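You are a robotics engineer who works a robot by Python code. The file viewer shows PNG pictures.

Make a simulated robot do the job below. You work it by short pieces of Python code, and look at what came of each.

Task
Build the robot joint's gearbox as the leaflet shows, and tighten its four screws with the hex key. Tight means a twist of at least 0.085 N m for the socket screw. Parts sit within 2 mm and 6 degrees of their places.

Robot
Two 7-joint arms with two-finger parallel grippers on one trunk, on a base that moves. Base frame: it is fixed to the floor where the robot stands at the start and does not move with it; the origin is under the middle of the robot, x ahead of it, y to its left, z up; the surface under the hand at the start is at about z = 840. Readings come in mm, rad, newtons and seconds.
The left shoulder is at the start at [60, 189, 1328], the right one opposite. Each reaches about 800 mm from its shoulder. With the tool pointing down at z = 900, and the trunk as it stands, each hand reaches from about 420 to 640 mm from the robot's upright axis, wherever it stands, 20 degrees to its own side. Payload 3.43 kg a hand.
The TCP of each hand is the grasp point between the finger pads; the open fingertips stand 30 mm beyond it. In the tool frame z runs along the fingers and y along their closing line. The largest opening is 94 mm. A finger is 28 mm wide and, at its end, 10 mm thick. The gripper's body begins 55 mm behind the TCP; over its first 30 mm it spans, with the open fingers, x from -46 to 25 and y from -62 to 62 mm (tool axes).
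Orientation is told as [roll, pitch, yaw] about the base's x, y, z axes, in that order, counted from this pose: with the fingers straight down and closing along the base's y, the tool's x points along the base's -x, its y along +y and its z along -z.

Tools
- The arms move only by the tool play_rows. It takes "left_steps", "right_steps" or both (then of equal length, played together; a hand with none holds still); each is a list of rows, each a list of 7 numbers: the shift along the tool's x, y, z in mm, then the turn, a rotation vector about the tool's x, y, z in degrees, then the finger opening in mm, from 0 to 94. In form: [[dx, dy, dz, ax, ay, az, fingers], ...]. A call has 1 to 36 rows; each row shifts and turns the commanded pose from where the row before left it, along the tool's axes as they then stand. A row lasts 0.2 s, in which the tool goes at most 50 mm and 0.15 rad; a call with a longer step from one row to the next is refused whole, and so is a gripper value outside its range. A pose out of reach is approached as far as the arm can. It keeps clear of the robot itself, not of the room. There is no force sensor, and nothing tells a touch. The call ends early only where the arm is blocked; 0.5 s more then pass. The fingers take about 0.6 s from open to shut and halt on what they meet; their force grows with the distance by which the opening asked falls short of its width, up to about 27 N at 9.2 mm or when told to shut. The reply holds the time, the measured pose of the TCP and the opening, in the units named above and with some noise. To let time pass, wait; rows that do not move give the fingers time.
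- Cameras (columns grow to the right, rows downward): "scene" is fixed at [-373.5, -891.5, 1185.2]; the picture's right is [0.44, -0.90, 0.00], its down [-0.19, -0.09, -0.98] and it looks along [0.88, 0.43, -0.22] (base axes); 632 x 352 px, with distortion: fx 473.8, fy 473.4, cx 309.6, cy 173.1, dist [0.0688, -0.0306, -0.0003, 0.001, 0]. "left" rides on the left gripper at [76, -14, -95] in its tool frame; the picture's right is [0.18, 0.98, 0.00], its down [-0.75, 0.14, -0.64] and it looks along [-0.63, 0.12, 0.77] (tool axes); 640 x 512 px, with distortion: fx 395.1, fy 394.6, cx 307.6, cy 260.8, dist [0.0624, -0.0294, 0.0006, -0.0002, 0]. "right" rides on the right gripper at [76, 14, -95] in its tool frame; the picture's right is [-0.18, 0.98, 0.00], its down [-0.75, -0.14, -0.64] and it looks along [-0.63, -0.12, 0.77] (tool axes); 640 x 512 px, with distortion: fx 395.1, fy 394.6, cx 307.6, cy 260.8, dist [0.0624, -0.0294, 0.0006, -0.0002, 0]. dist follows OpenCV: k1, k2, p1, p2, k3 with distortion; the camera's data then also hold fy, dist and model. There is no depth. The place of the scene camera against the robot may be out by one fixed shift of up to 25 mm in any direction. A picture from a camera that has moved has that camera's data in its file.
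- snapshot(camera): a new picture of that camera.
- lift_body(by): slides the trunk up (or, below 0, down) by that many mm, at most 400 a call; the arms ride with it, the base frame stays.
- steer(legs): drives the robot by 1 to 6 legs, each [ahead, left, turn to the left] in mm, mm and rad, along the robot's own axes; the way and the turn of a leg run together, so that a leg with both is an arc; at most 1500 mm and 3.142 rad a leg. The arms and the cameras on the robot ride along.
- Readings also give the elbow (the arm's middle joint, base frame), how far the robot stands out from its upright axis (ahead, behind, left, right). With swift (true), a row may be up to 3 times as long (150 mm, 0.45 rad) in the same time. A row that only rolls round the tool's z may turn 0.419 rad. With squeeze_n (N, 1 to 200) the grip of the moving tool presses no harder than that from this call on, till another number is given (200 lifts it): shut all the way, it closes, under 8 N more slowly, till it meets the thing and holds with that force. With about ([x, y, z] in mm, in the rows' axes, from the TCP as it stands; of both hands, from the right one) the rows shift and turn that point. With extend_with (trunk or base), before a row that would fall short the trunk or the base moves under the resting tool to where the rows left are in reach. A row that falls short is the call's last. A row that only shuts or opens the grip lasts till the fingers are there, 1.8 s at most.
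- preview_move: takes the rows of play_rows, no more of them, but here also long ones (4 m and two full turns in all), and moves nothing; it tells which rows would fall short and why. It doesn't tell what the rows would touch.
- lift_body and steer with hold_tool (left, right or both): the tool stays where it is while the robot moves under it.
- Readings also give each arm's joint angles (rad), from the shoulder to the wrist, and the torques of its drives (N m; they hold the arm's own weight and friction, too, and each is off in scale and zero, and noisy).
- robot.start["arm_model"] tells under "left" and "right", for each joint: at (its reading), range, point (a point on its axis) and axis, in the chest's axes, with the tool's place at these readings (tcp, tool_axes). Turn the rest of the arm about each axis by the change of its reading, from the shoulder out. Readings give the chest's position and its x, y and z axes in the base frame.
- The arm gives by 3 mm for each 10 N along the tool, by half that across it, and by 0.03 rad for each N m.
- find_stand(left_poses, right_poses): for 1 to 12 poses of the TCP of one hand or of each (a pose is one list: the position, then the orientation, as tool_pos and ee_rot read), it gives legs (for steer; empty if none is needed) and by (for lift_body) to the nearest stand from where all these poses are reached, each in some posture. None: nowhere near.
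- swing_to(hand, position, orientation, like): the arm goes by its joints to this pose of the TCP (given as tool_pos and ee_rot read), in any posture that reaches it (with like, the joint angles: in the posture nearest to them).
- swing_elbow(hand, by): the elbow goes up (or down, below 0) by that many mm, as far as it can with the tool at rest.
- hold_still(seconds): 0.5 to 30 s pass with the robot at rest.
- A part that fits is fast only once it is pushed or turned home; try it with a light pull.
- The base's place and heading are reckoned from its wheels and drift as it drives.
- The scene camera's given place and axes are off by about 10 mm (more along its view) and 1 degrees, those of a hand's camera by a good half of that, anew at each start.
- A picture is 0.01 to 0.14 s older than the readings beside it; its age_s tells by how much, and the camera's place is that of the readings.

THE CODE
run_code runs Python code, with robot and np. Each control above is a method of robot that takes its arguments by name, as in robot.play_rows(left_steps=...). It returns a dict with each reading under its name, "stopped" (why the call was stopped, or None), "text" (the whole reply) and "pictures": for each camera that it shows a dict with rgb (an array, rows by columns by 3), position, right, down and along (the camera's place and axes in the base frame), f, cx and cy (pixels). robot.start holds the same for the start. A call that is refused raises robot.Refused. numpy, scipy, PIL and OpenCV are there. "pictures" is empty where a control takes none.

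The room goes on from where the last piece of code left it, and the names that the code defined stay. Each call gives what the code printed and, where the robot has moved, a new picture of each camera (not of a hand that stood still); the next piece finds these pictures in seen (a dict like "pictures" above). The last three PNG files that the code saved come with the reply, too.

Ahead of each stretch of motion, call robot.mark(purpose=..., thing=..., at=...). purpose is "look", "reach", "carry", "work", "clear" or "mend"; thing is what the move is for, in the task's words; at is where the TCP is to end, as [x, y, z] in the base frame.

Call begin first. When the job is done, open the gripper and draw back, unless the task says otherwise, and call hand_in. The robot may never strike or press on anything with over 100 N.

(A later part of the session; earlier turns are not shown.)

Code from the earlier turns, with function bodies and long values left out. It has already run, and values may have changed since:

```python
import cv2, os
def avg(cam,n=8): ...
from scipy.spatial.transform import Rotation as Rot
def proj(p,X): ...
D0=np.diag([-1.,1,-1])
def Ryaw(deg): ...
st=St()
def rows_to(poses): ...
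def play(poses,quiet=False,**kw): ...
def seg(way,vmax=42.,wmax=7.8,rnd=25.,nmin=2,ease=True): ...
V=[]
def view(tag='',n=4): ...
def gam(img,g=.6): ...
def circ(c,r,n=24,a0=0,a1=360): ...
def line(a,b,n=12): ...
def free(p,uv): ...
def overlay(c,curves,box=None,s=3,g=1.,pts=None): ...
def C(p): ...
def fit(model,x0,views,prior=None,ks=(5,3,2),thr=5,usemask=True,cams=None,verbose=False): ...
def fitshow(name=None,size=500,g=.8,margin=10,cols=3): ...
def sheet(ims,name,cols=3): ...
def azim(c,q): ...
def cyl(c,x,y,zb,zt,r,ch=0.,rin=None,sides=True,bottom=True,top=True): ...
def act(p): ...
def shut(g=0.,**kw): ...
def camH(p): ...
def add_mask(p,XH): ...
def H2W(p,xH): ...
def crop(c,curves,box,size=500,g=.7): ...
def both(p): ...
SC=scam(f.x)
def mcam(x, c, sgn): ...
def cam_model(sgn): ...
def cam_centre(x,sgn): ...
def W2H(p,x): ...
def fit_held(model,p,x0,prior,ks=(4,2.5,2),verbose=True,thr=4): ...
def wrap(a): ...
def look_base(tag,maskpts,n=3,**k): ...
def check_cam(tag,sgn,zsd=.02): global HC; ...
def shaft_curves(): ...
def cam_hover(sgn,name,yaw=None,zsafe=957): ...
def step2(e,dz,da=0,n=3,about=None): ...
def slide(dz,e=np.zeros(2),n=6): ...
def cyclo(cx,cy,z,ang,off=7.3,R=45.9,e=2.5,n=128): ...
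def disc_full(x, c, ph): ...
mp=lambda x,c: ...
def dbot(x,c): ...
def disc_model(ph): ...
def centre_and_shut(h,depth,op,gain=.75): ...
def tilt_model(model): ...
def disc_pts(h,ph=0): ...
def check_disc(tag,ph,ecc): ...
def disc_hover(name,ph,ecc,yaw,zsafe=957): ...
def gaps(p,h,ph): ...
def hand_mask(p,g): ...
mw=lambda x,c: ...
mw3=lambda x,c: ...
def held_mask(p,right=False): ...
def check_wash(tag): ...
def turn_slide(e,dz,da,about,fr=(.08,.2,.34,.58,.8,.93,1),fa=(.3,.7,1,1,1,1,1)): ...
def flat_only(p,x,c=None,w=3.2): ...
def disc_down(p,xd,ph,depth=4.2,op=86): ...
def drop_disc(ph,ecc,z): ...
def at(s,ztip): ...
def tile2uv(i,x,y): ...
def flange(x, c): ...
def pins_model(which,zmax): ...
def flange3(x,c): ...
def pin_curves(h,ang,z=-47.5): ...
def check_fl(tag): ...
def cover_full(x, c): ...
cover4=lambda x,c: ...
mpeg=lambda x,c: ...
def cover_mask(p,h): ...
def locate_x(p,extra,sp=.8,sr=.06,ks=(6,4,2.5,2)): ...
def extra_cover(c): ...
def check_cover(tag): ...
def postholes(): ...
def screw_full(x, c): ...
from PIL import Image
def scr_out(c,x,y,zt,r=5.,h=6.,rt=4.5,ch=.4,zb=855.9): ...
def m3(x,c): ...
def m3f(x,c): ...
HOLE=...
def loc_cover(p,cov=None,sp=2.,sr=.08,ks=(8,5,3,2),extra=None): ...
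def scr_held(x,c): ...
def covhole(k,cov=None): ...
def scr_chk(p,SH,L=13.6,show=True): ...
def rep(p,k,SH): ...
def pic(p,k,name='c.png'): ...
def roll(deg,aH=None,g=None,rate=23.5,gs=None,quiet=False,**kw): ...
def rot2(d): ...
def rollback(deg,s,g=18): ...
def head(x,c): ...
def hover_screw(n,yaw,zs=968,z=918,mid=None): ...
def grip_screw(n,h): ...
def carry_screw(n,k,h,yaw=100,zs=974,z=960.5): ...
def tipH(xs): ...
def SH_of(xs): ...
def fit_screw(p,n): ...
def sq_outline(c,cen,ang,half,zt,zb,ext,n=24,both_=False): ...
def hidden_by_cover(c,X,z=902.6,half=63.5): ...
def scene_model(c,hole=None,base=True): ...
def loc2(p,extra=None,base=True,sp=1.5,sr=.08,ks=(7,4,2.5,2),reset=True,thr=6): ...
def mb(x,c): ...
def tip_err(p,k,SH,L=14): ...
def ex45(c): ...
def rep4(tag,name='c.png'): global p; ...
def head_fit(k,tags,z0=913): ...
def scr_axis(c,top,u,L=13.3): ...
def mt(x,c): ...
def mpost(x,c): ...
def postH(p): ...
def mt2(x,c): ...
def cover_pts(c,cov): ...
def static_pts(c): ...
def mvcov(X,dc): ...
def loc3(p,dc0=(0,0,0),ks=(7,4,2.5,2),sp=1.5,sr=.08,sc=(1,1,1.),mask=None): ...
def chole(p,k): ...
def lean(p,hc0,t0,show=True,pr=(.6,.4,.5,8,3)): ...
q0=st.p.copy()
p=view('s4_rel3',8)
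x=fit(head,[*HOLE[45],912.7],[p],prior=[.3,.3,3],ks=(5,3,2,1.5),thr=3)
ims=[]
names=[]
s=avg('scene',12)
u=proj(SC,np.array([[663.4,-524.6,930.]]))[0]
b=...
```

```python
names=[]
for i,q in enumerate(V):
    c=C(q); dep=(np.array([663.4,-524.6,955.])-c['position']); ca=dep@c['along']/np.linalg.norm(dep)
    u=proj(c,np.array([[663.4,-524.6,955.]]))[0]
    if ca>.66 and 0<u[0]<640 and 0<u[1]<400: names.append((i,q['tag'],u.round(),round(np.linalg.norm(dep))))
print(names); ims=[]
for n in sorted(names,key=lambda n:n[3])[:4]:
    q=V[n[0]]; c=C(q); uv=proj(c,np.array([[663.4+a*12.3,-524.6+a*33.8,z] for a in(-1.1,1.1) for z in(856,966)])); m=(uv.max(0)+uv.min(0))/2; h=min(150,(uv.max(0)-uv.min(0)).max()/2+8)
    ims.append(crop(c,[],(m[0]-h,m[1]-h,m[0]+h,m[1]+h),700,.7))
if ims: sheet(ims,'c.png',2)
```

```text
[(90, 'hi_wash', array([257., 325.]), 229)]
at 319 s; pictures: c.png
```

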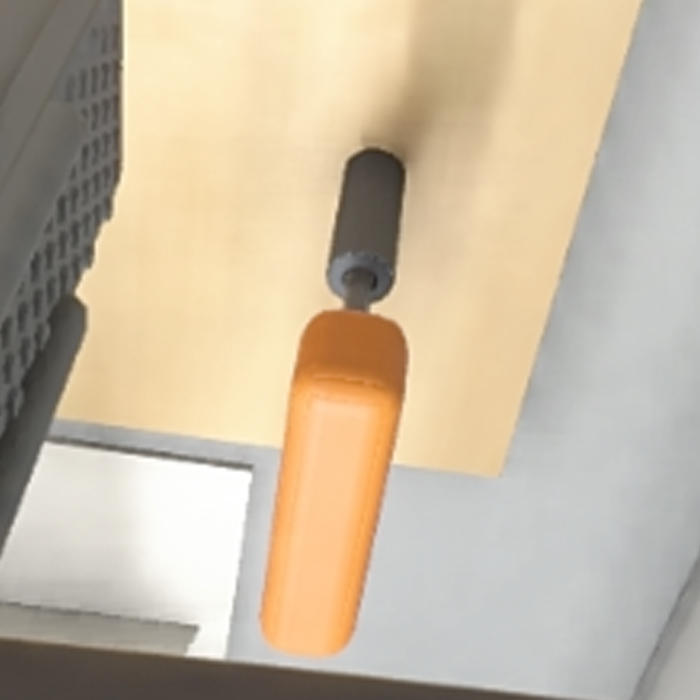

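```python
KXY=np.array([663.4,-524.6]); R=Ryaw(-20); t=KXY-(R@D0@[.6,.3,0])[:2]-[.3,-1.2]
way=[(np.r_[st.p[:2],975],st.R,30),(np.r_[(st.p[:2]+t)/2,1012],Ryaw(-110),70),(np.r_[t,1014],R,90),(np.r_[t,1003],R,90)]
ps=seg(way,vmax=36,rnd=18); print(len(ps))
print(robot.preview_move(left_steps=rows_to(ps))['text'])
```

```text
26
every row is in reach
at 319 s; pictures: scene
```

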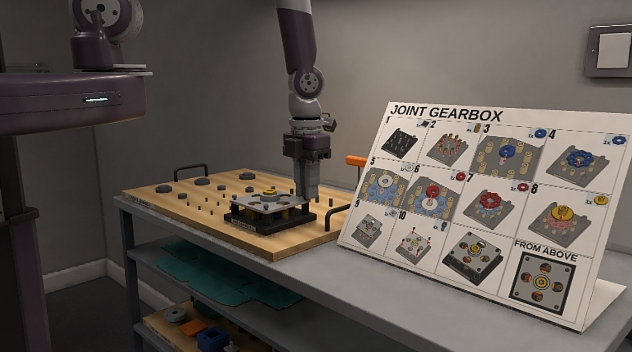

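```python
robot.mark(purpose='reach',thing='hex key',at=[t[0],t[1],963])
play(ps)
p=view('hov_key',8); p['d']=np.r_[both(p),0,0,0]; print(act(p)[0],st.r['left_joint angles'])
Image.fromarray(p['rgb']).resize((1280,1024),Image.BICUBIC).save('full.png')
```

```text
t 326.0 cmd [ 662.43 -523.48 1003.  ] [  0.   0. -20.] meas [663.2, -525.3, 1001.8] [ -0.23   0.   -20.17] w 89.7  
[ 661.62 -524.72 1002.23] [0.878, 1.052, 0.117, 1.203, 0.005, 0.766, 0.356]
at 326 s; pictures: scene, left, full.png
```

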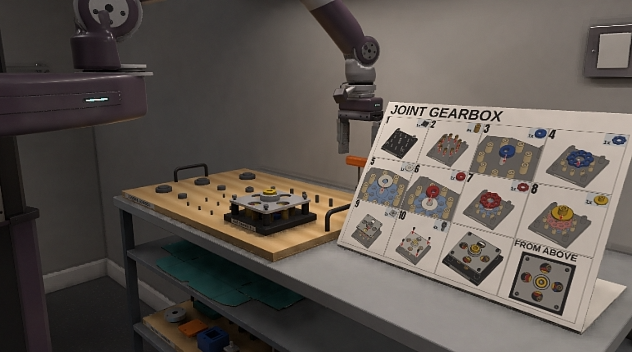

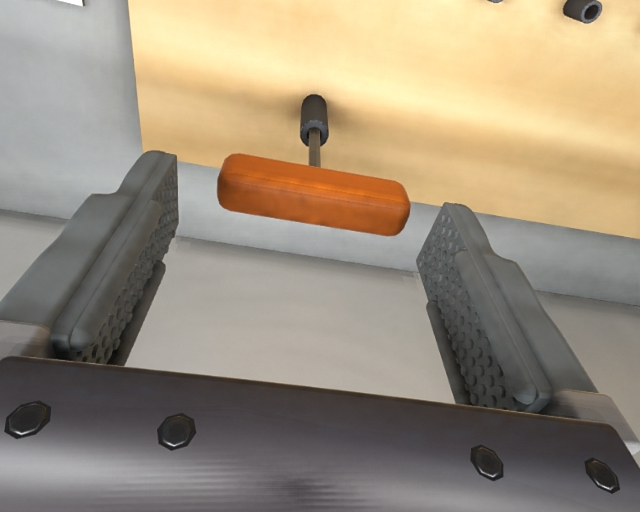

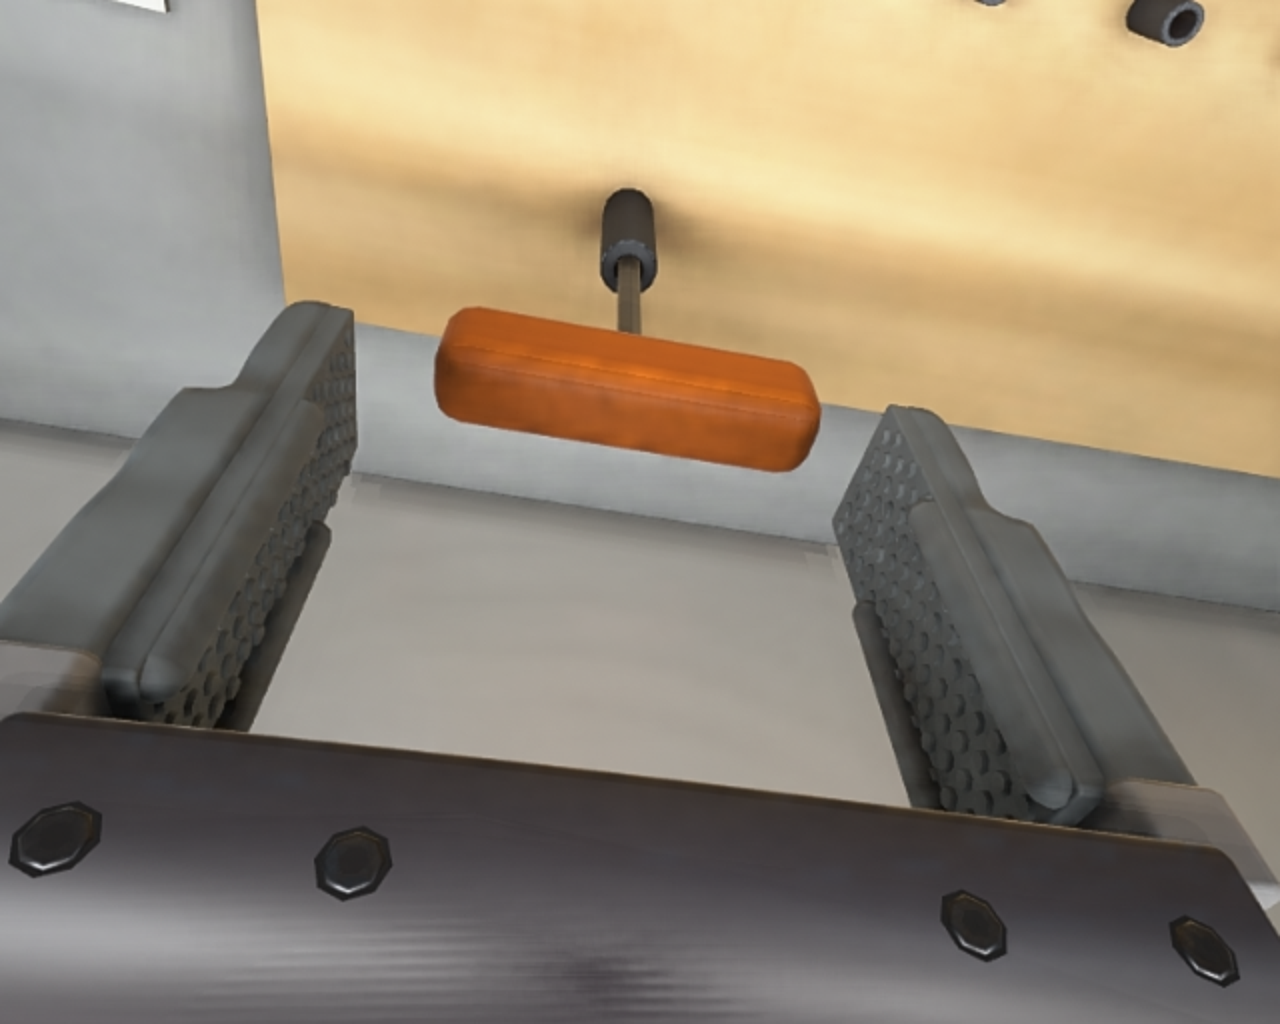

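```python
from scipy.spatial import ConvexHull
def rbox(c,cen,Rb,half,rho,hull=None):
    S=np.array([[i,j,k] for i in(-1,1) for j in(-1,1) for k in(-1,1)],float); P=cen+(S*(np.array(half)-rho))@Rb.T
    if hull is None:
        d=P-c['position']; uv=np.c_[d@c['right'],d@c['down']]/(d@c['along'])[:,None]; hull=ConvexHull(uv).vertices
    ns=[];o=[]
    for i in range(len(hull)):
        A,Bq=P[hull[i]],P[hull[(i+1)%len(hull)]]; n=np.cross(A-c['position'],Bq-c['position']); n/=np.linalg.norm(n)
        if n@(cen-A)>0: n=-n
        ns.append(n); m=20 if abs(S[hull[i],1]-S[hull[(i+1)%len(hull)],1])>1 else 6
        o.append(line(A+rho*n,Bq+rho*n,m))
    for i in range(len(hull)):
        n=ns[i-1]+ns[i]; n/=np.linalg.norm(n); A=P[hull[i]]; T=np.cross(n,A-c['position']); o.append(((A+rho*n)[None],(T/np.linalg.norm(T))[None]))
    return o,hull
def keyR(x): return Rot.from_euler('z',x[3],degrees=True).as_matrix()@Rot.from_rotvec([x[4],x[5],0],degrees=True).as_matrix()
def shaft_sil(c,cen,Rb,z0,z1,ph,n=16,af=5.):
    V6=np.array([[np.cos(np.radians(ph+60*i)),np.sin(np.radians(ph+60*i)),0] for i in range(6)])*af/np.sqrt(3); u=Rb[:,2]
    b=np.cross(u,c['position']-(cen+u*(z0+z1)/2)); s=(V6@Rb.T)@b
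    return [line(cen+Rb@V6[j]+z0*u,cen+Rb@V6[j]+z1*u,n) for j in(np.argmax(s),np.argmin(s))]
HULL={}
def mkey(x,c):
    # centre xyz, yaw, tilt x, tilt y, half x,y,z, rho, holder x,y,top,r
    k=c['position'].tobytes(); o,HULL[k]=rbox(c,np.array(x[:3]),keyR(x),x[6:9],x[9],HULL.get(k))
    return o+cyl(c,x[10],x[11],855.9,x[12],x[13],top=False)+[circ((x[10],x[11],x[12]),x[13],14,azim(c,x[10:12])-70,azim(c,x[10:12])+70)]+shaft_sil(c,np.array(x[:3]),keyR(x),-56,-45,0,8)
q90=V[90]
xk=fit(mkey,[663.4,-524.6,955.3,-20,0,0,9,36,9,4,663.4,-524.6,895.2,7.3],[p,q90],prior=[3,3,3,5,3,3,1,2,1,2,3,3,2,.5],ks=(8,5,3,2),verbose=True)
a=fitshow(None,800)
HULL={}
xk1=fit(mkey,xk,[p],prior=[3,3,1,5,3,.01,.01,.01,.01,.01,3,3,.5,.01],ks=(3,2),verbose=True)
sheet(a,'c.png',2); print(W2H(p,xk1),W2H(p,[*xk1[10:13],0]))
```

```text
fit [ 663.79 -522.58  955.62  -19.88   -0.09   -0.2     8.98   36.56   10.79    6.2   663.83 -522.87  896.09    7.12] +- [0.03 0.04 0.07 0.07 0.07 0.1  0.04 0.06 0.13 0.19 0.06 0.05 0.25 0.04] rms 0.39 [128, 120]
fit [ 663.77 -522.56  955.59  -19.8    -0.08   -0.2     8.98   36.56   10.79    6.2   664.11 -522.81  895.23    7.13] +- [0.07 0.04 0.12 0.09 0.08 0.01 0.01 0.01 0.01 0.01 0.08 0.05 0.28 0.01] rms 0.23 [128]
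[  1.26   2.98 -46.62   0.33] [   1.66    3.15 -106.98   20.14]
at 326 s; pictures: c.png
```

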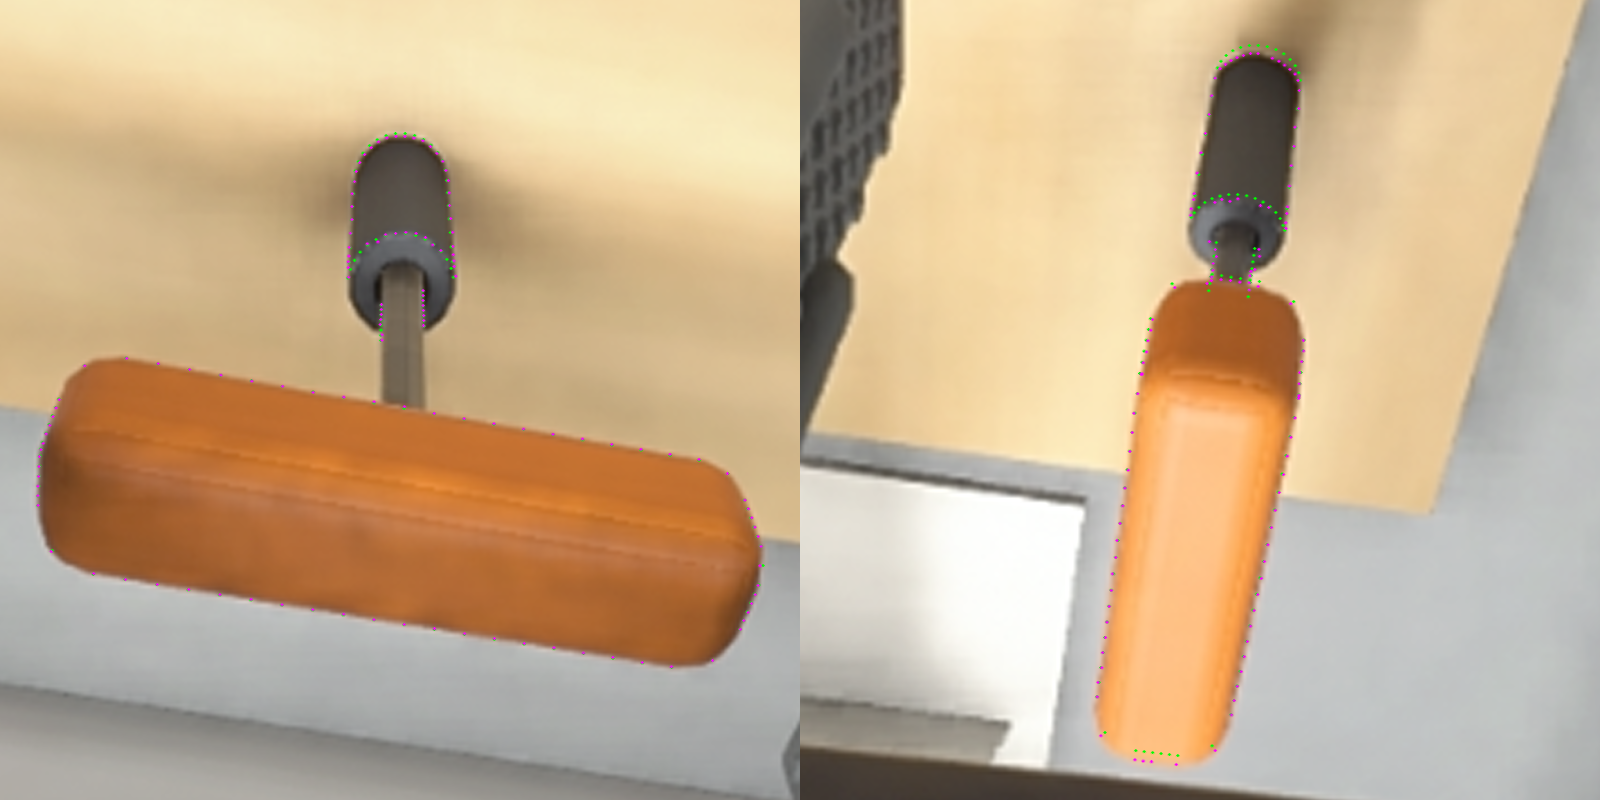

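```python
KD=xk.copy()
def fit_key(p,x0=None,show='c.png'):
    global HULL; HULL={}
    x0=xk1 if x0 is None else x0
    x=fit(mkey,x0,[p],prior=[3,3,2,5,3,.01,.01,.01,.01,.01,3,3,.5,.01],ks=(8,4,2),verbose=True); fitshow(show,800)
    h=W2H(p,x); print('handle',h,'holder',W2H(p,[*x[10:13],0])[:3],'act-cmd',act(p)[0]-st.p); return x,h
h=W2H(p,xk1); d=st.R@D0@[.6*(h[0]+.2-.6),.65*(h[1]-.35),0]; q0=st.p.copy(); fs=np.cumsum([.5,1,1,1,.7,.35]); fs/=fs[-1]
play([(q0+d*min(1,2*f)-[0,0,36*f],Ryaw(-20+.3*f),90-6*f) for f in fs])
p=view('at_key',8); p['d']=np.r_[both(p),0,0,0]; xk2,h=fit_key(p)
```

```text
t 327.7 cmd [ 663.51 -522.05  967.  ] [  0.    0.  -19.7] meas [664.2, -525.2, 966.5] [  0.11   0.23 -19.77] w 83.5  
fit [ 662.62 -522.28  956.38  -20.17   -0.44   -0.2     8.98   36.56   10.79    6.2   663.69 -522.88  895.08    7.13] +- [0.14 0.12 0.22 0.13 0.13 0.01 0.01 0.01 0.01 0.01 0.07 0.05 0.23 0.01] rms 0.33 [107]
handle [-1.23  1.83 -9.81 -0.37] holder [  0.15   1.39 -71.1 ] act-cmd [-0.34 -2.42 -0.82]
at 328 s; pictures: scene, left, c.png
```

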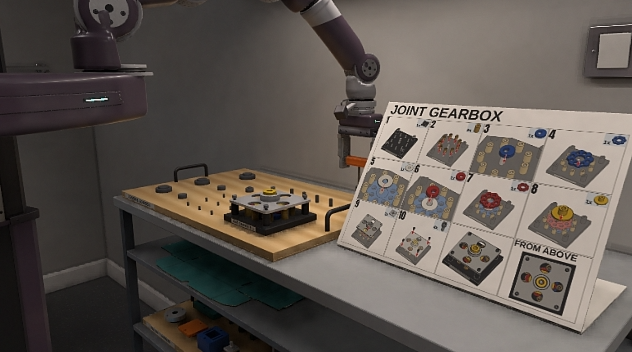

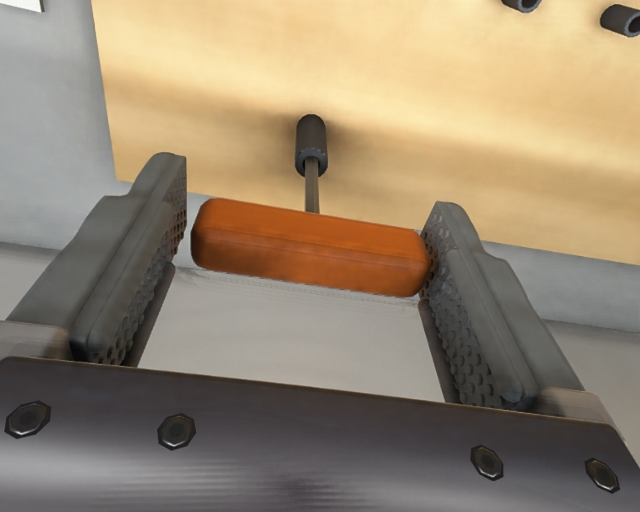

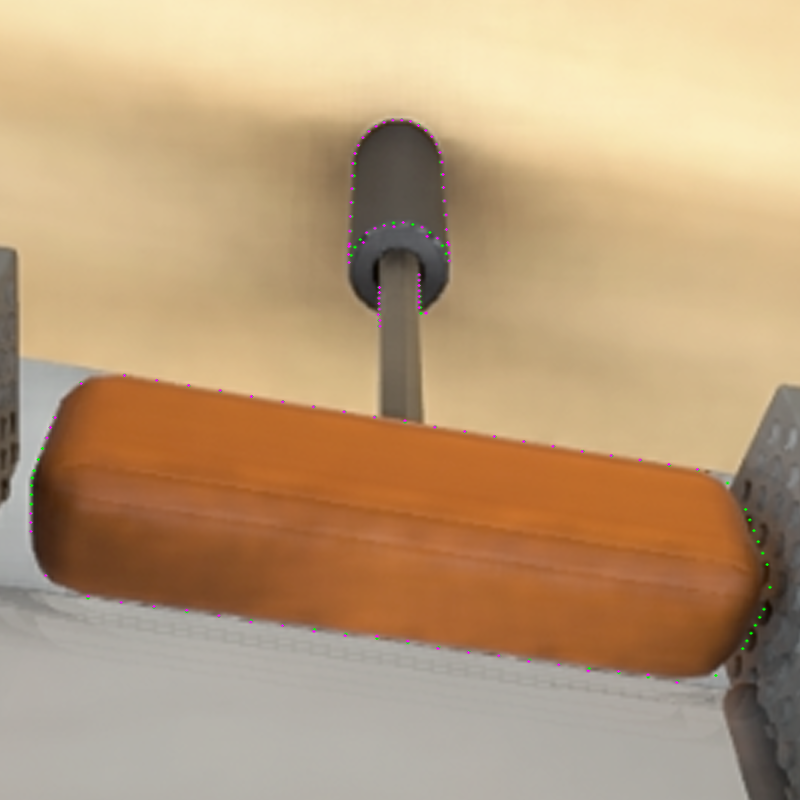

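```python
def fit_key(p,x0=None,show='c.png'):
    global HULL; HULL={}
    x0=xk1 if x0 is None else x0
    x=fit(mkey,x0,[p],prior=[3,3,.08,5,3,.01,.01,.01,.01,.01,3,3,.5,.01],ks=(8,4,2),verbose=True); fitshow(show,800)
    h=W2H(p,x); print('handle',h,'holder',W2H(p,[*x[10:13],0])[:3],'act-cmd',act(p)[0]-st.p); return x,h
d=st.R@D0@[-.7,.8,-1.2]; q0=st.p.copy()
play([(q0+.7*d,st.R,81),(q0+d,st.R,80)],quiet=True)
p=view('at_key2',8); p['d']=np.r_[both(p),0,0,0]; xk2,h=fit_key(p)
```

```text
fit [ 663.49 -522.42  955.49  -19.8     0.11   -0.2     8.97   36.56   10.78    6.2   664.43 -522.58  895.83    7.13] +- [0.09 0.19 0.07 0.19 0.23 0.01 0.01 0.01 0.01 0.01 0.07 0.05 0.24 0.01] rms 0.30 [98]
handle [ 0.48 -0.39 -8.93  0.08] holder [  1.32  -0.27 -68.59] act-cmd [ 0.04 -0.83 -1.38]
at 328 s; pictures: scene, left, c.png
```

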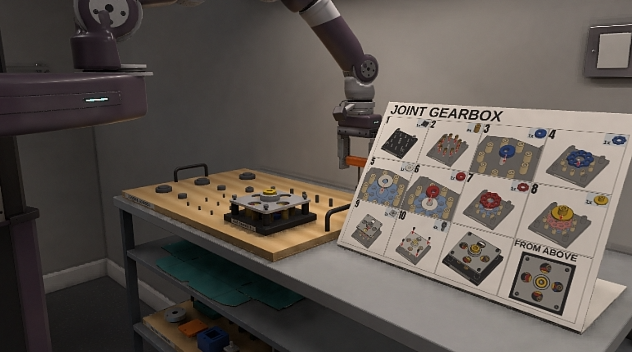

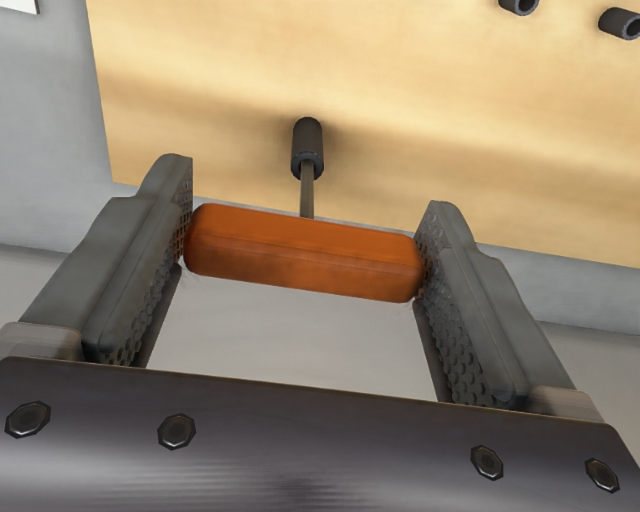

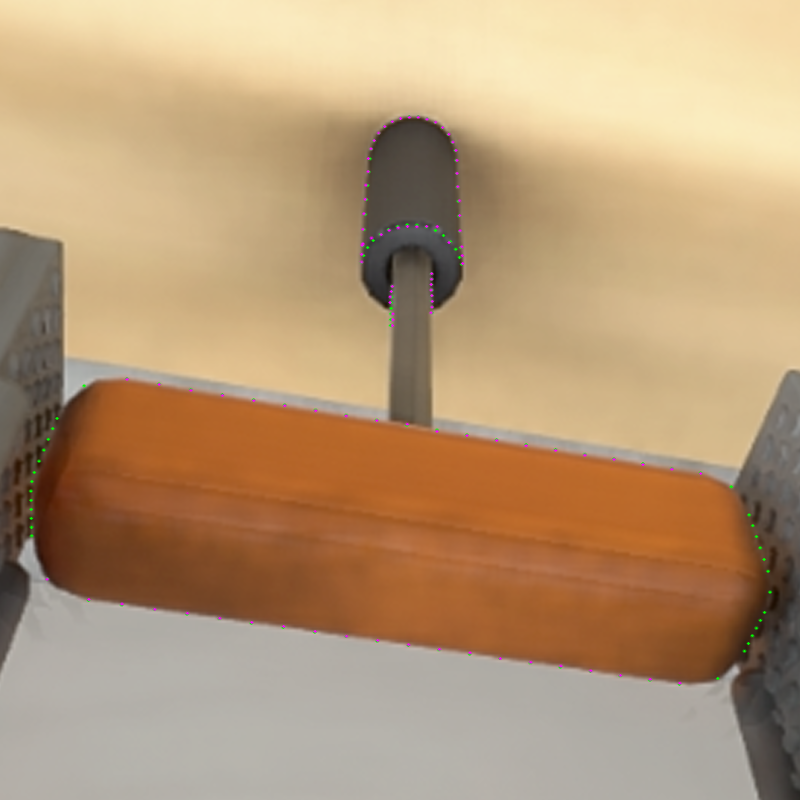

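```python
r=shut(); KEYCMD=(st.p.copy(),st.R.copy())
pk=view('grip_key',6); pk['d']=np.r_[both(pk),0,0,0]; xk3,hk=fit_key(pk,show='d.png')
assert 66<r['left_gripper_width']<76
robot.mark(purpose='carry',thing='hex key',at=[HOLE[45][0],HOLE[45][1],1021])
q0=st.p.copy(); ps=[(q0+[0,0,z],st.R,0) for z in(3,10,19,29,39,47,51)]
print(robot.preview_move(left_steps=rows_to(ps))['text'])
play(ps)
p=view('key_out',8); p['d']=np.r_[both(p),0,0,0]
Image.fromarray(crop(C(p),[],(255,95,365,225),1000,.6)).save('c.png')
```

```text
t 329.4 cmd [ 663.12 -521.06  965.8 ] [  0.    0.  -19.7] meas [664.3, -522.1, 964.7] [  0.17   0.   -19.77] w 73.4  
fit [ 661.99 -522.23  955.51  -19.45    0.21   -0.2     8.97   36.56   10.78    6.2   664.2  -522.74  894.78    7.13] +- [0.16 0.39 0.08 0.37 0.46 0.01 0.01 0.01 0.01 0.01 0.07 0.05 0.22 0.01] rms 0.29 [96]
handle [-0.75 -0.55 -9.13  0.43] holder [  1.46  -0.38 -69.85] act-cmd [-0.25 -0.92 -1.16]
every row is in reach
t 331.2 cmd [ 663.12 -521.06 1016.8 ] [  0.    0.  -19.7] meas [664.5, -523.3, 1015.7] [  0.17   0.23 -19.71] w 73.4
at 331 s; pictures: scene, left, d.png, c.png
```

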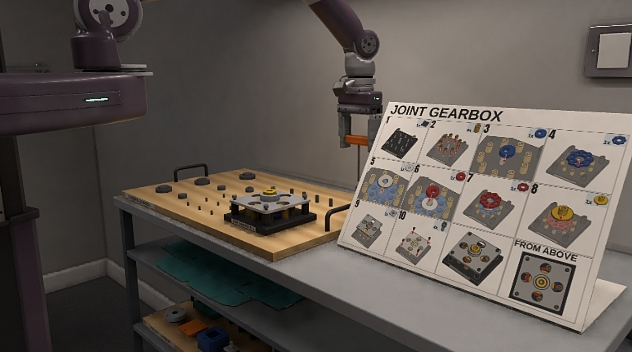

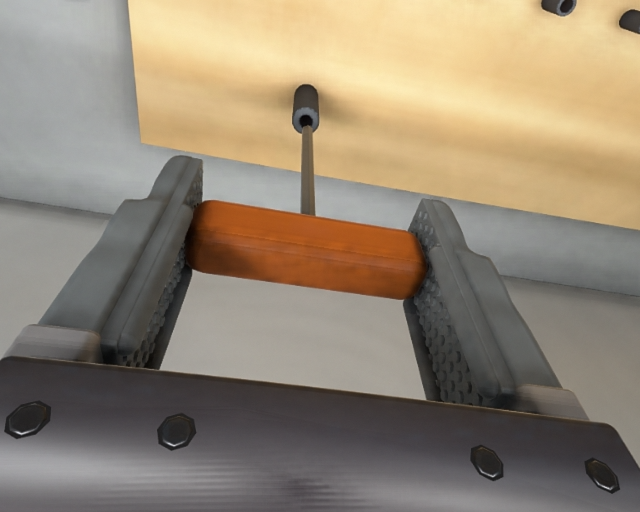

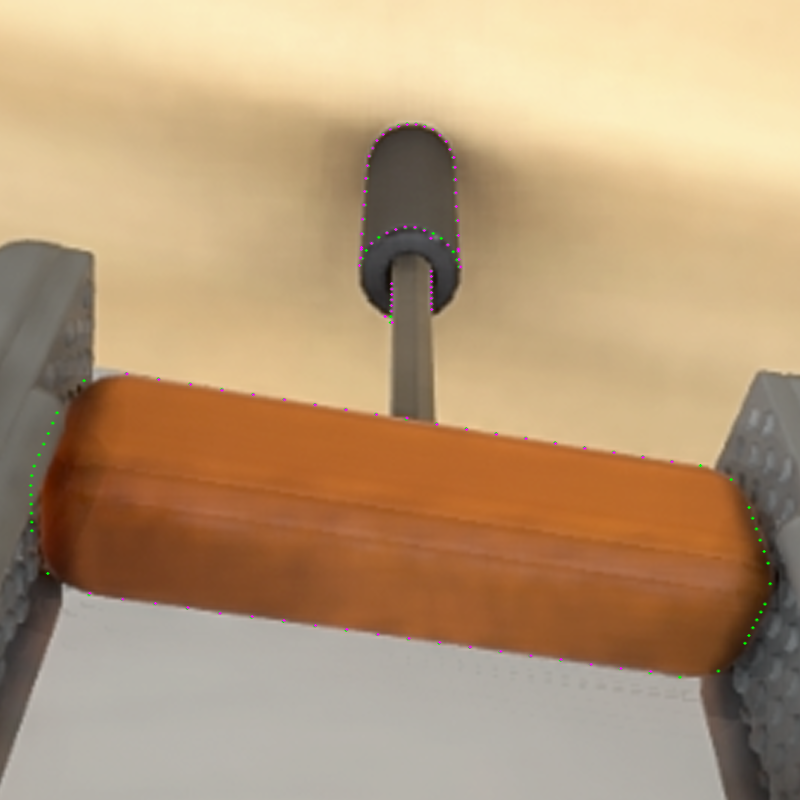

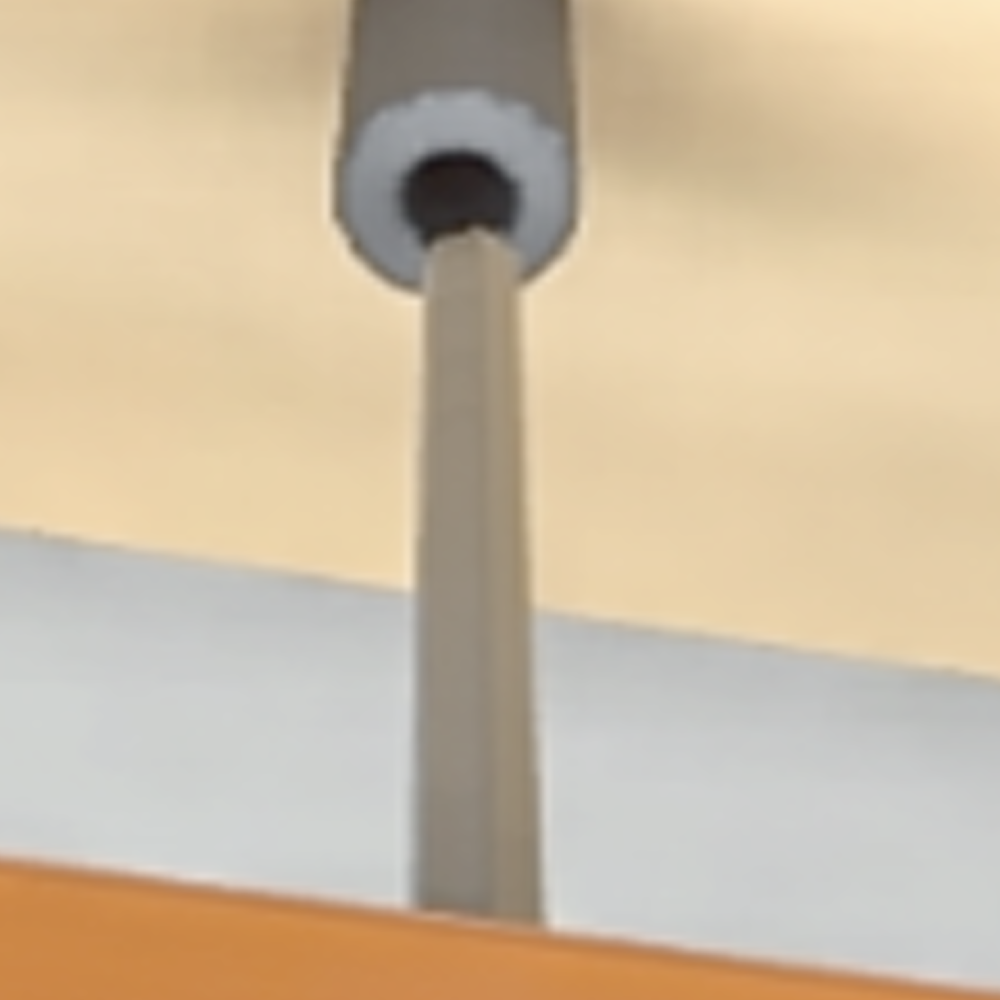

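```python
def keyH_model(x,c,ph=0.,tipedge=True):
    # tip x,y,z ; top x,y (at z=-20); across flats
    tip=np.array(x[:3]); top=np.array([x[3],x[4],-20.]); u=(top-tip)/np.linalg.norm(top-tip); r=x[5]/np.sqrt(3)
    ex=np.array([1.,0,0]); ex-=(ex@u)*u; ex/=np.linalg.norm(ex); ey=np.cross(u,ex)
    v=lambda a:r*(np.cos(np.radians(a+ph))*ex+np.sin(np.radians(a+ph))*ey)
    o=[line(tip+v(120)+7*u,tip+v(120)+68*u,30),line(tip+v(300)+7*u,tip+v(300)+68*u,30)]
    if tipedge: o+=[line(tip+.9*v(120)+.1*v(180),tip+.15*v(120)+.85*v(180),5),line(tip+.85*v(180)+.15*v(240),tip+.1*v(180)+.9*v(240),5)]
    return o
cH=camH(p)
kx=fit(keyH_model,[1.3,0,-108.7,-.3,0.2,5],[p],prior=[2,2,.05,.05,1,.3],cams=[cH],ks=(4,2.5,1.5),usemask=False,thr=3,verbose=True)
X=fit.pts[0]; sheet([overlay(cH,[X],(287,112,327,152),17.5,.6,fit.ob[0][1]),fitshow(None,700,.6)[0]],'c.png',2)
def hexmodel(x,c,sock=SOCK if 'SOCK' in globals() else (2.55,.75,3.3)): pass
for k,tag in((45,'s4_rel3'),(135,'s1_back1'),(135,'hov_s2'),(225,'hov_h315'),(315,'hov_h45')):
    q=[q for q in V if q['tag']==tag][0]
    if 'dc' not in q and tag!='hov_s2': loc3(q)
    x=fit(head,[*HOLE[k],912.3],[q],prior=[1.5,1.5,.3],ks=(6,3,2,1.5),thr=3); q['head%d'%k]=x; print(k,tag,x)
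def rectify(q,x,h=6.5,n=390,g=.55):
    t=np.linspace(-h,h,n); gx,gy=np.meshgrid(t,-t); X=np.c_[x[0]+gx.ravel(),x[1]+gy.ravel(),np.full(n*n,x[2])]
    uv=proj(C(q),X).astype(np.float32); im=cv2.remap(q['f32'].astype(np.float32),uv[:,0].reshape(n,n),uv[:,1].reshape(n,n),cv2.INTER_CUBIC).mean(2)
    m=gx**2+gy**2<4.4**2; lo,hi=np.percentile(im[m],[1,99]); im=np.clip((im-lo)/(hi-lo)*230+10,0,255).astype(np.uint8); return np.dstack([im]*3)
ims=[]
for k,tag in((45,'s4_rel3'),(135,'s1_back1'),(135,'hov_s2'),(225,'hov_h315'),(315,'hov_h45')):
    q=[q for q in V if q['tag']==tag][0]; ims.append(rectify(q,q['head%d'%k]))
sheet(ims,'d.png',3)
```

```text
fit [   1.02   -0.55 -108.7    -0.3     0.01    4.78] +- [0.09 0.05 0.05 0.05 0.07 0.04] rms 0.12 [70]
45 s4_rel3 [ 482.77 -470.49  912.05]
135 s1_back1 [ 518.89 -372.69  912.17]
135 hov_s2 [ 517.97 -372.15  912.2 ]
225 hov_h315 [ 421.11 -337.26  912.19]
315 hov_h45 [ 385.66 -435.46  912.21]
at 331 s; pictures: c.png, d.png
```

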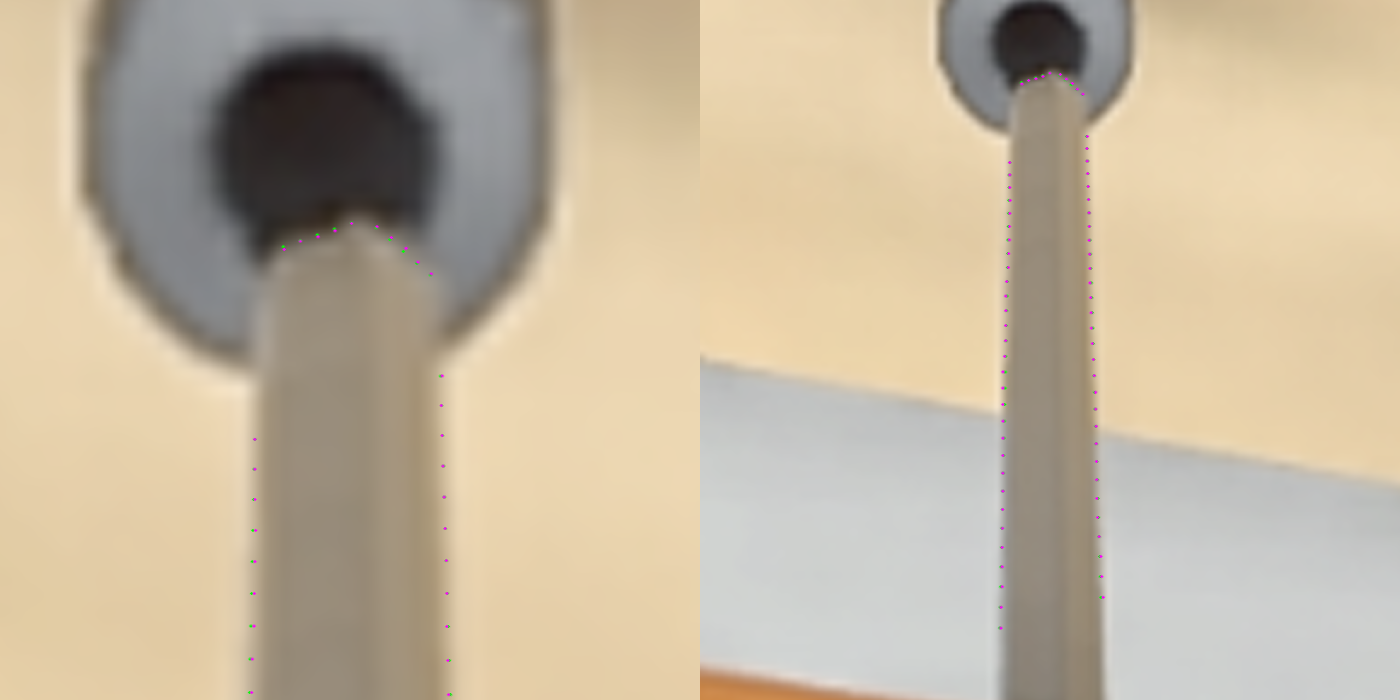

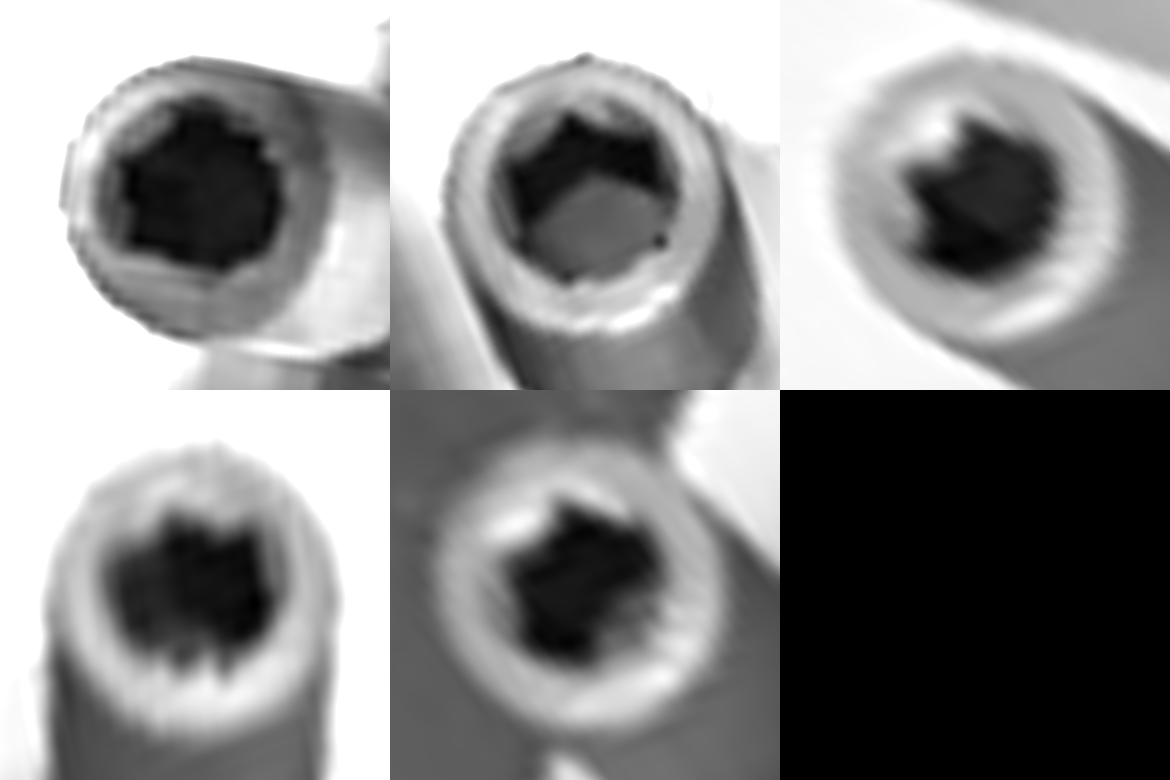

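```python
def sock(c,x,y,z,ph,a=2.55,rc=3.3,k=1.,span=100):
    az=azim(c,(x,y))+180; X=[];T=[]
    for i in range(6):
        m=ph+30+60*i
        if abs(wrap(round((m-az)/1.)))>span and not getattr(sock,'all',False): continue
        t=np.radians(np.linspace(-24,24,7)); e=np.array([np.cos(np.radians(m)),np.sin(np.radians(m)),0]); f=np.array([-e[1],e[0],0])
        f3=lambda t:np.array([x,y,z])+a*e+a*np.tan(t)[:,None]*f-((rc-a/np.cos(t))*k)[:,None]*[0,0,1]
        P=f3(t); D=f3(t+.01)-P; X.append(P); T.append(D/np.linalg.norm(D,axis=1)[:,None])
    return [(np.vstack(X),np.vstack(T))]
def sock_fixed(c,x,y,z,ph,ph0,az0,a=2.55,rc=3.3,k=1.,span=95):
    X=[];T=[]
    for i in range(6):
        if abs(wrap(ph0+30+60*i-az0-180))>span: continue
        m=ph+30+60*i; t=np.radians(np.linspace(-24,24,7)); e=np.array([np.cos(np.radians(m)),np.sin(np.radians(m)),0]); f=np.array([-e[1],e[0],0])
        f3=lambda t:np.array([x,y,z])+a*e+a*np.tan(t)[:,None]*f-((rc-a/np.cos(t))*k)[:,None]*[0,0,1]
        P=f3(t); D=f3(t+.01)-P; X.append(P); T.append(D/np.linalg.norm(D,axis=1)[:,None])
    return [(np.vstack(X),np.vstack(T))]
ims=[]
for k,tag,ph0 in((135,'s1_back1',40),(45,'s4_rel3',40),(45,'s4_rel3',30),(45,'s4_rel3',50)):
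    q=[q for q in V if q['tag']==tag][0]; h=q['head%d'%k]; az=azim(C(q),h[:2])
    x=fit(lambda x,c:sock_fixed(c,x[0],x[1],h[2],x[2],ph0,az,x[3],x[4],x[5]),[h[0],h[1],ph0,2.55,3.3,1.],[q],prior=[.1,.1,15,.15,.1,.3],ks=(1.5,1.2,1.),thr=2,usemask=False,verbose=True)
    ims+=fitshow(None,450,.45,5)
sheet(ims,'c.png',4)
```

```text
fit [ 518.88 -372.66   40.83    2.65    3.27    1.  ] +- [0.06 0.08 2.27 0.06 0.1  0.26] rms 0.28 [21]
fit [ 482.7  -470.37   40.64    2.57    3.25    0.78] +- [0.09 0.06 2.69 0.07 0.1  0.25] rms 0.27 [21]
fit [ 482.7  -470.37   40.17    2.57    3.25    0.78] +- [0.09 0.06 2.7  0.07 0.1  0.25] rms 0.27 [21]
fit [ 482.73 -470.36   39.2     2.61    3.26    0.89] +- [0.09 0.05 2.46 0.05 0.09 0.24] rms 0.36 [28]
at 331 s; pictures: c.png
```

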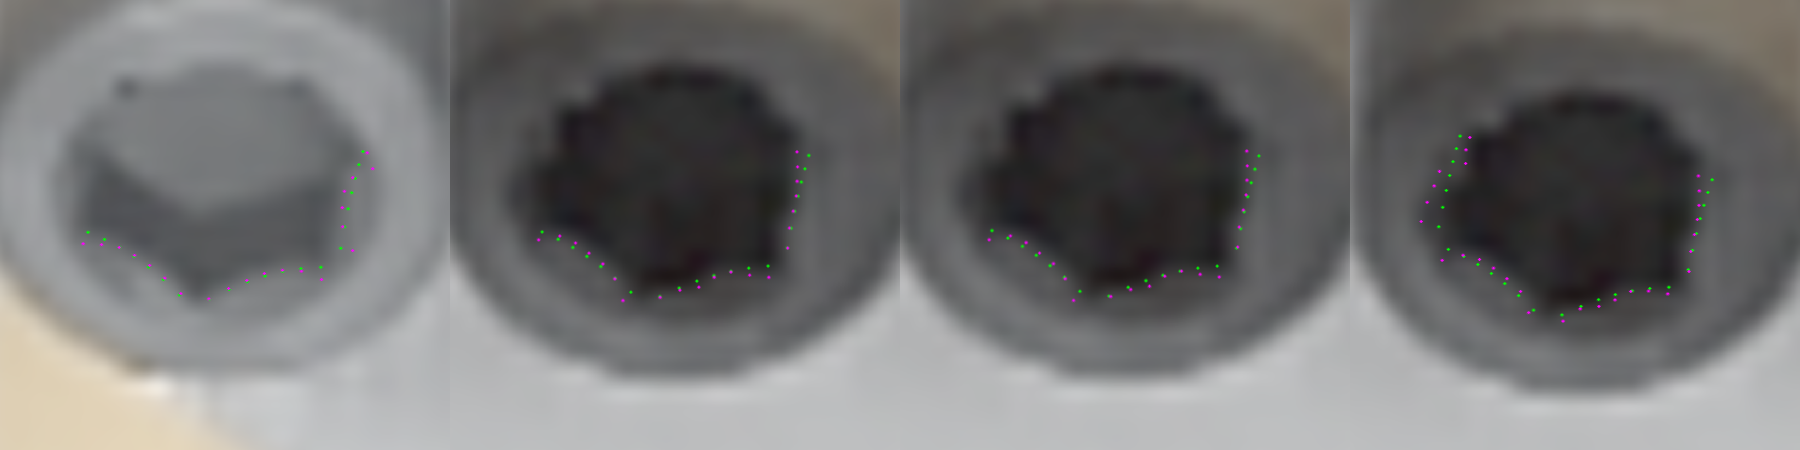

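```python
KT=np.array([1.02,-.55,-108.7])
R=Ryaw(98); t=HOLE[45]-(R@D0@KT)[:2]-[1.3,-1.2]
robot.mark(purpose='carry',thing='hex key',at=[t[0],t[1],1019])
way=[(np.r_[st.p[:2]*.8+t*.2,1030],Ryaw(0),0),(np.r_[t,1040],Ryaw(95),0),(np.r_[t,1030],R,0)]
ps=seg(way,vmax=28,rnd=20); txt=robot.preview_move(left_steps=rows_to(ps))['text']; print(txt)
assert txt.startswith('every row')
play(ps)
p=view('key_45',8); loc3(p,(.4,-.6,.2)); print(p['rms'],p['n'],p['sd'],p['dc'],act(p)[0],act(p)[0]-st.p,st.r['left_joint angles'],st.r['left_joint torques'])
Image.fromarray(overlay(C(p),[p['used'][0]],(100,0,540,352),3,.8,p['used'][1])).save('o.png')
```

```text
every row is in reach
t 335.1 cmd [ 481.24 -470.13 1030.  ] [ 0.  0. 98.] meas [481.6, -469.0, 1029.0] [ 0.06 -0.17 98.03] w 73.4  
0.3063565316564964 (224, 156) [0.2  0.13 0.21] [ 0.36 -0.48  0.07] [ 480.95 -470.72 1028.46] [-0.29 -0.59 -1.54] [0.654, 0.567, 0.3, 1.95, 0.0, 0.326, 2.644] [0.6, -12.27, -6.77, -2.53, -0.12, -0.01, 0.2]
at 335 s; pictures: scene, left, o.png
```

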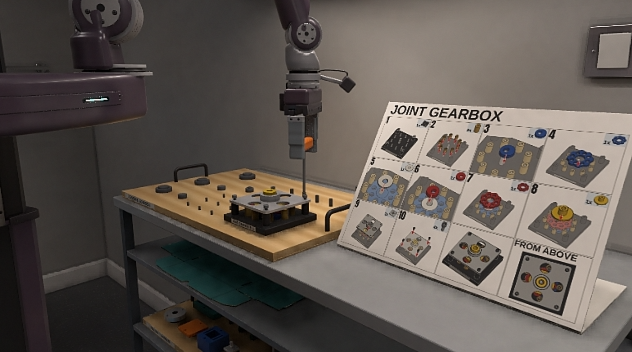

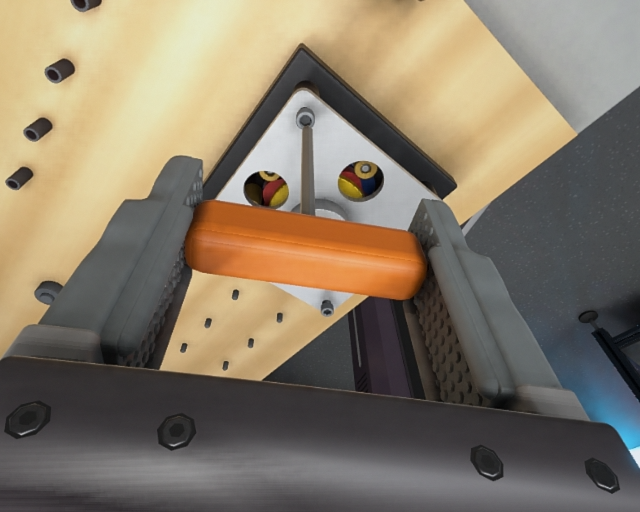

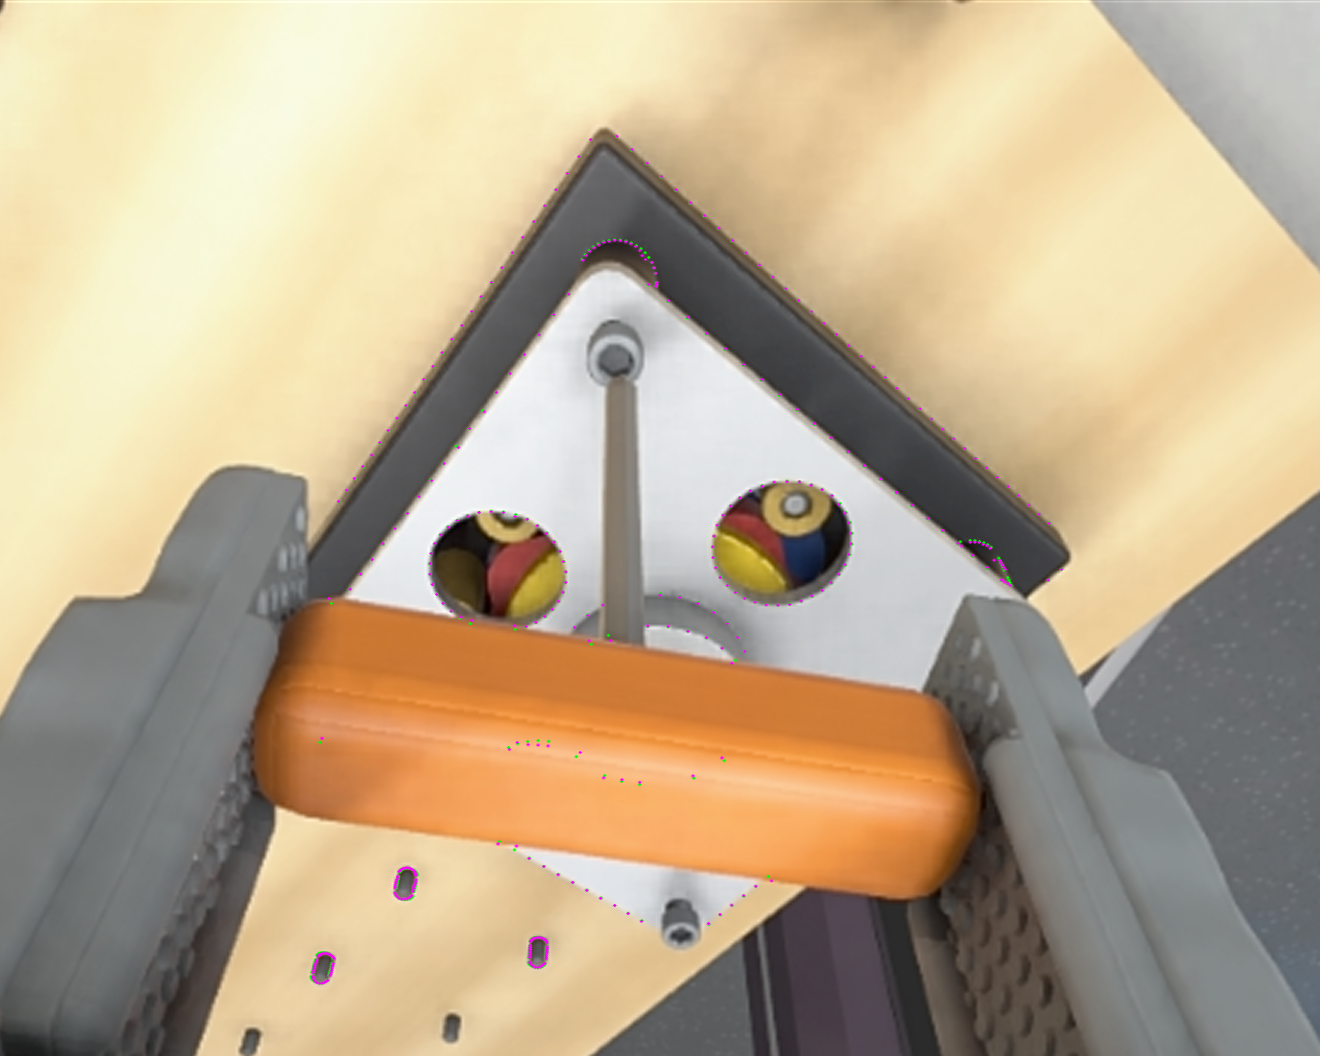

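```python
def key_mask(p):
    free(p,np.zeros((1,2)))
    add_mask(p,np.array([[a*10.5-.5,b*39,-9+c*11.5] for a in(-1,1) for b in(-1,1) for c in(-1,1)]))
    m=np.zeros((512,640),np.uint8); cv2.fillConvexPoly(m,cv2.convexHull(np.round(proj(camH(p),np.vstack([circ(KT,2.8)[0],circ((-.3,0,-20),2.8)[0]]))).astype(np.int32)),1)
    p['mask']=p['mask']|cv2.dilate(m,np.ones((3,3),np.uint8))
HZ={45:912.3,135:911.9,225:912.5,315:912.5}; DC=np.array([.4,-.5,.1])
def key_view(tag,k,n=6,show='c.png',new=True,tip=True):
    global p,KT,DC
    if new: p=view(tag,n)
    key_mask(p); loc3(p,DC); DC=p['dc'].copy(); cH=camH(p)
    h0=W2H(p,[*HOLE[k],HZ[k],0])[:3]
    hx=fit(head,h0,[p],prior=[1.5,1.5,.02],cams=[cH],ks=(4,2.5,1.5),thr=3); hr=fit.rms; X1=fit.pts[0]; o1=fit.ob[0][1]; nh=fit.ob[0][0].sum()
    kx=fit(lambda x,c:keyH_model(x,c,tipedge=tip),[*KT,-.3,0.,4.78],[p],prior=[1 if tip else .01,1,.01,.01,.5,.02],cams=[cH],ks=(2.5,1.5),usemask=False,thr=3)
    e=(act(p)[1]@D0@np.r_[KT[:2]-hx[:2],0])[:2]
    print('%s headH'%tag,hx,'(post',h0[:2],'n %d rms %.2f)'%(nh,hr),'tip',kx[:2],'eH',KT[:2]-hx[:2],'gap %.1f'%(KT[2]-hx[2]),'a-c',act(p)[0]-st.p,'dc',DC,'rms %.2f'%p['rms'],'tq',st.r['left_joint torques'])
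    if show:
        bx=(287,98,329,140); sheet([overlay(cH,[],bx,14,.6),overlay(cH,[X1,(fit.pts[0],(255,0,0))],bx,14,.6)],show,2)
    p['hx']=hx; p['kx']=kx
    return e,KT[2]-hx[2]
e,gap=key_view('key_45',45,new=False)
s=avg('scene',16); s['position']=SC['position']; 
cs=dict(SC); cs['rgb']=s['rgb']; cs['f32']=s['f32']
tipW=H2W(p,KT); u=proj(cs,tipW[None])[0]
Image.fromarray(overlay(cs,[tipW[None],np.array([[*HOLE[45],912.3],[*HOLE[45],902.6]])],(u[0]-15,u[1]-15,u[0]+15,u[1]+15),26,.6)).save('d.png')
```

```text
key_45 headH [  -0.53   -1.92 -116.07] (post [-0.29 -2.12] n 52 rms 0.24) tip [ 1.09 -0.59] eH [1.55 1.37] gap 7.4 a-c [-0.3  -0.64 -1.63] dc [ 0.33 -0.5   0.15] rms 0.26 tq [0.6, -12.27, -6.77, -2.53, -0.12, -0.01, 0.2]
at 335 s; pictures: c.png, d.png
```

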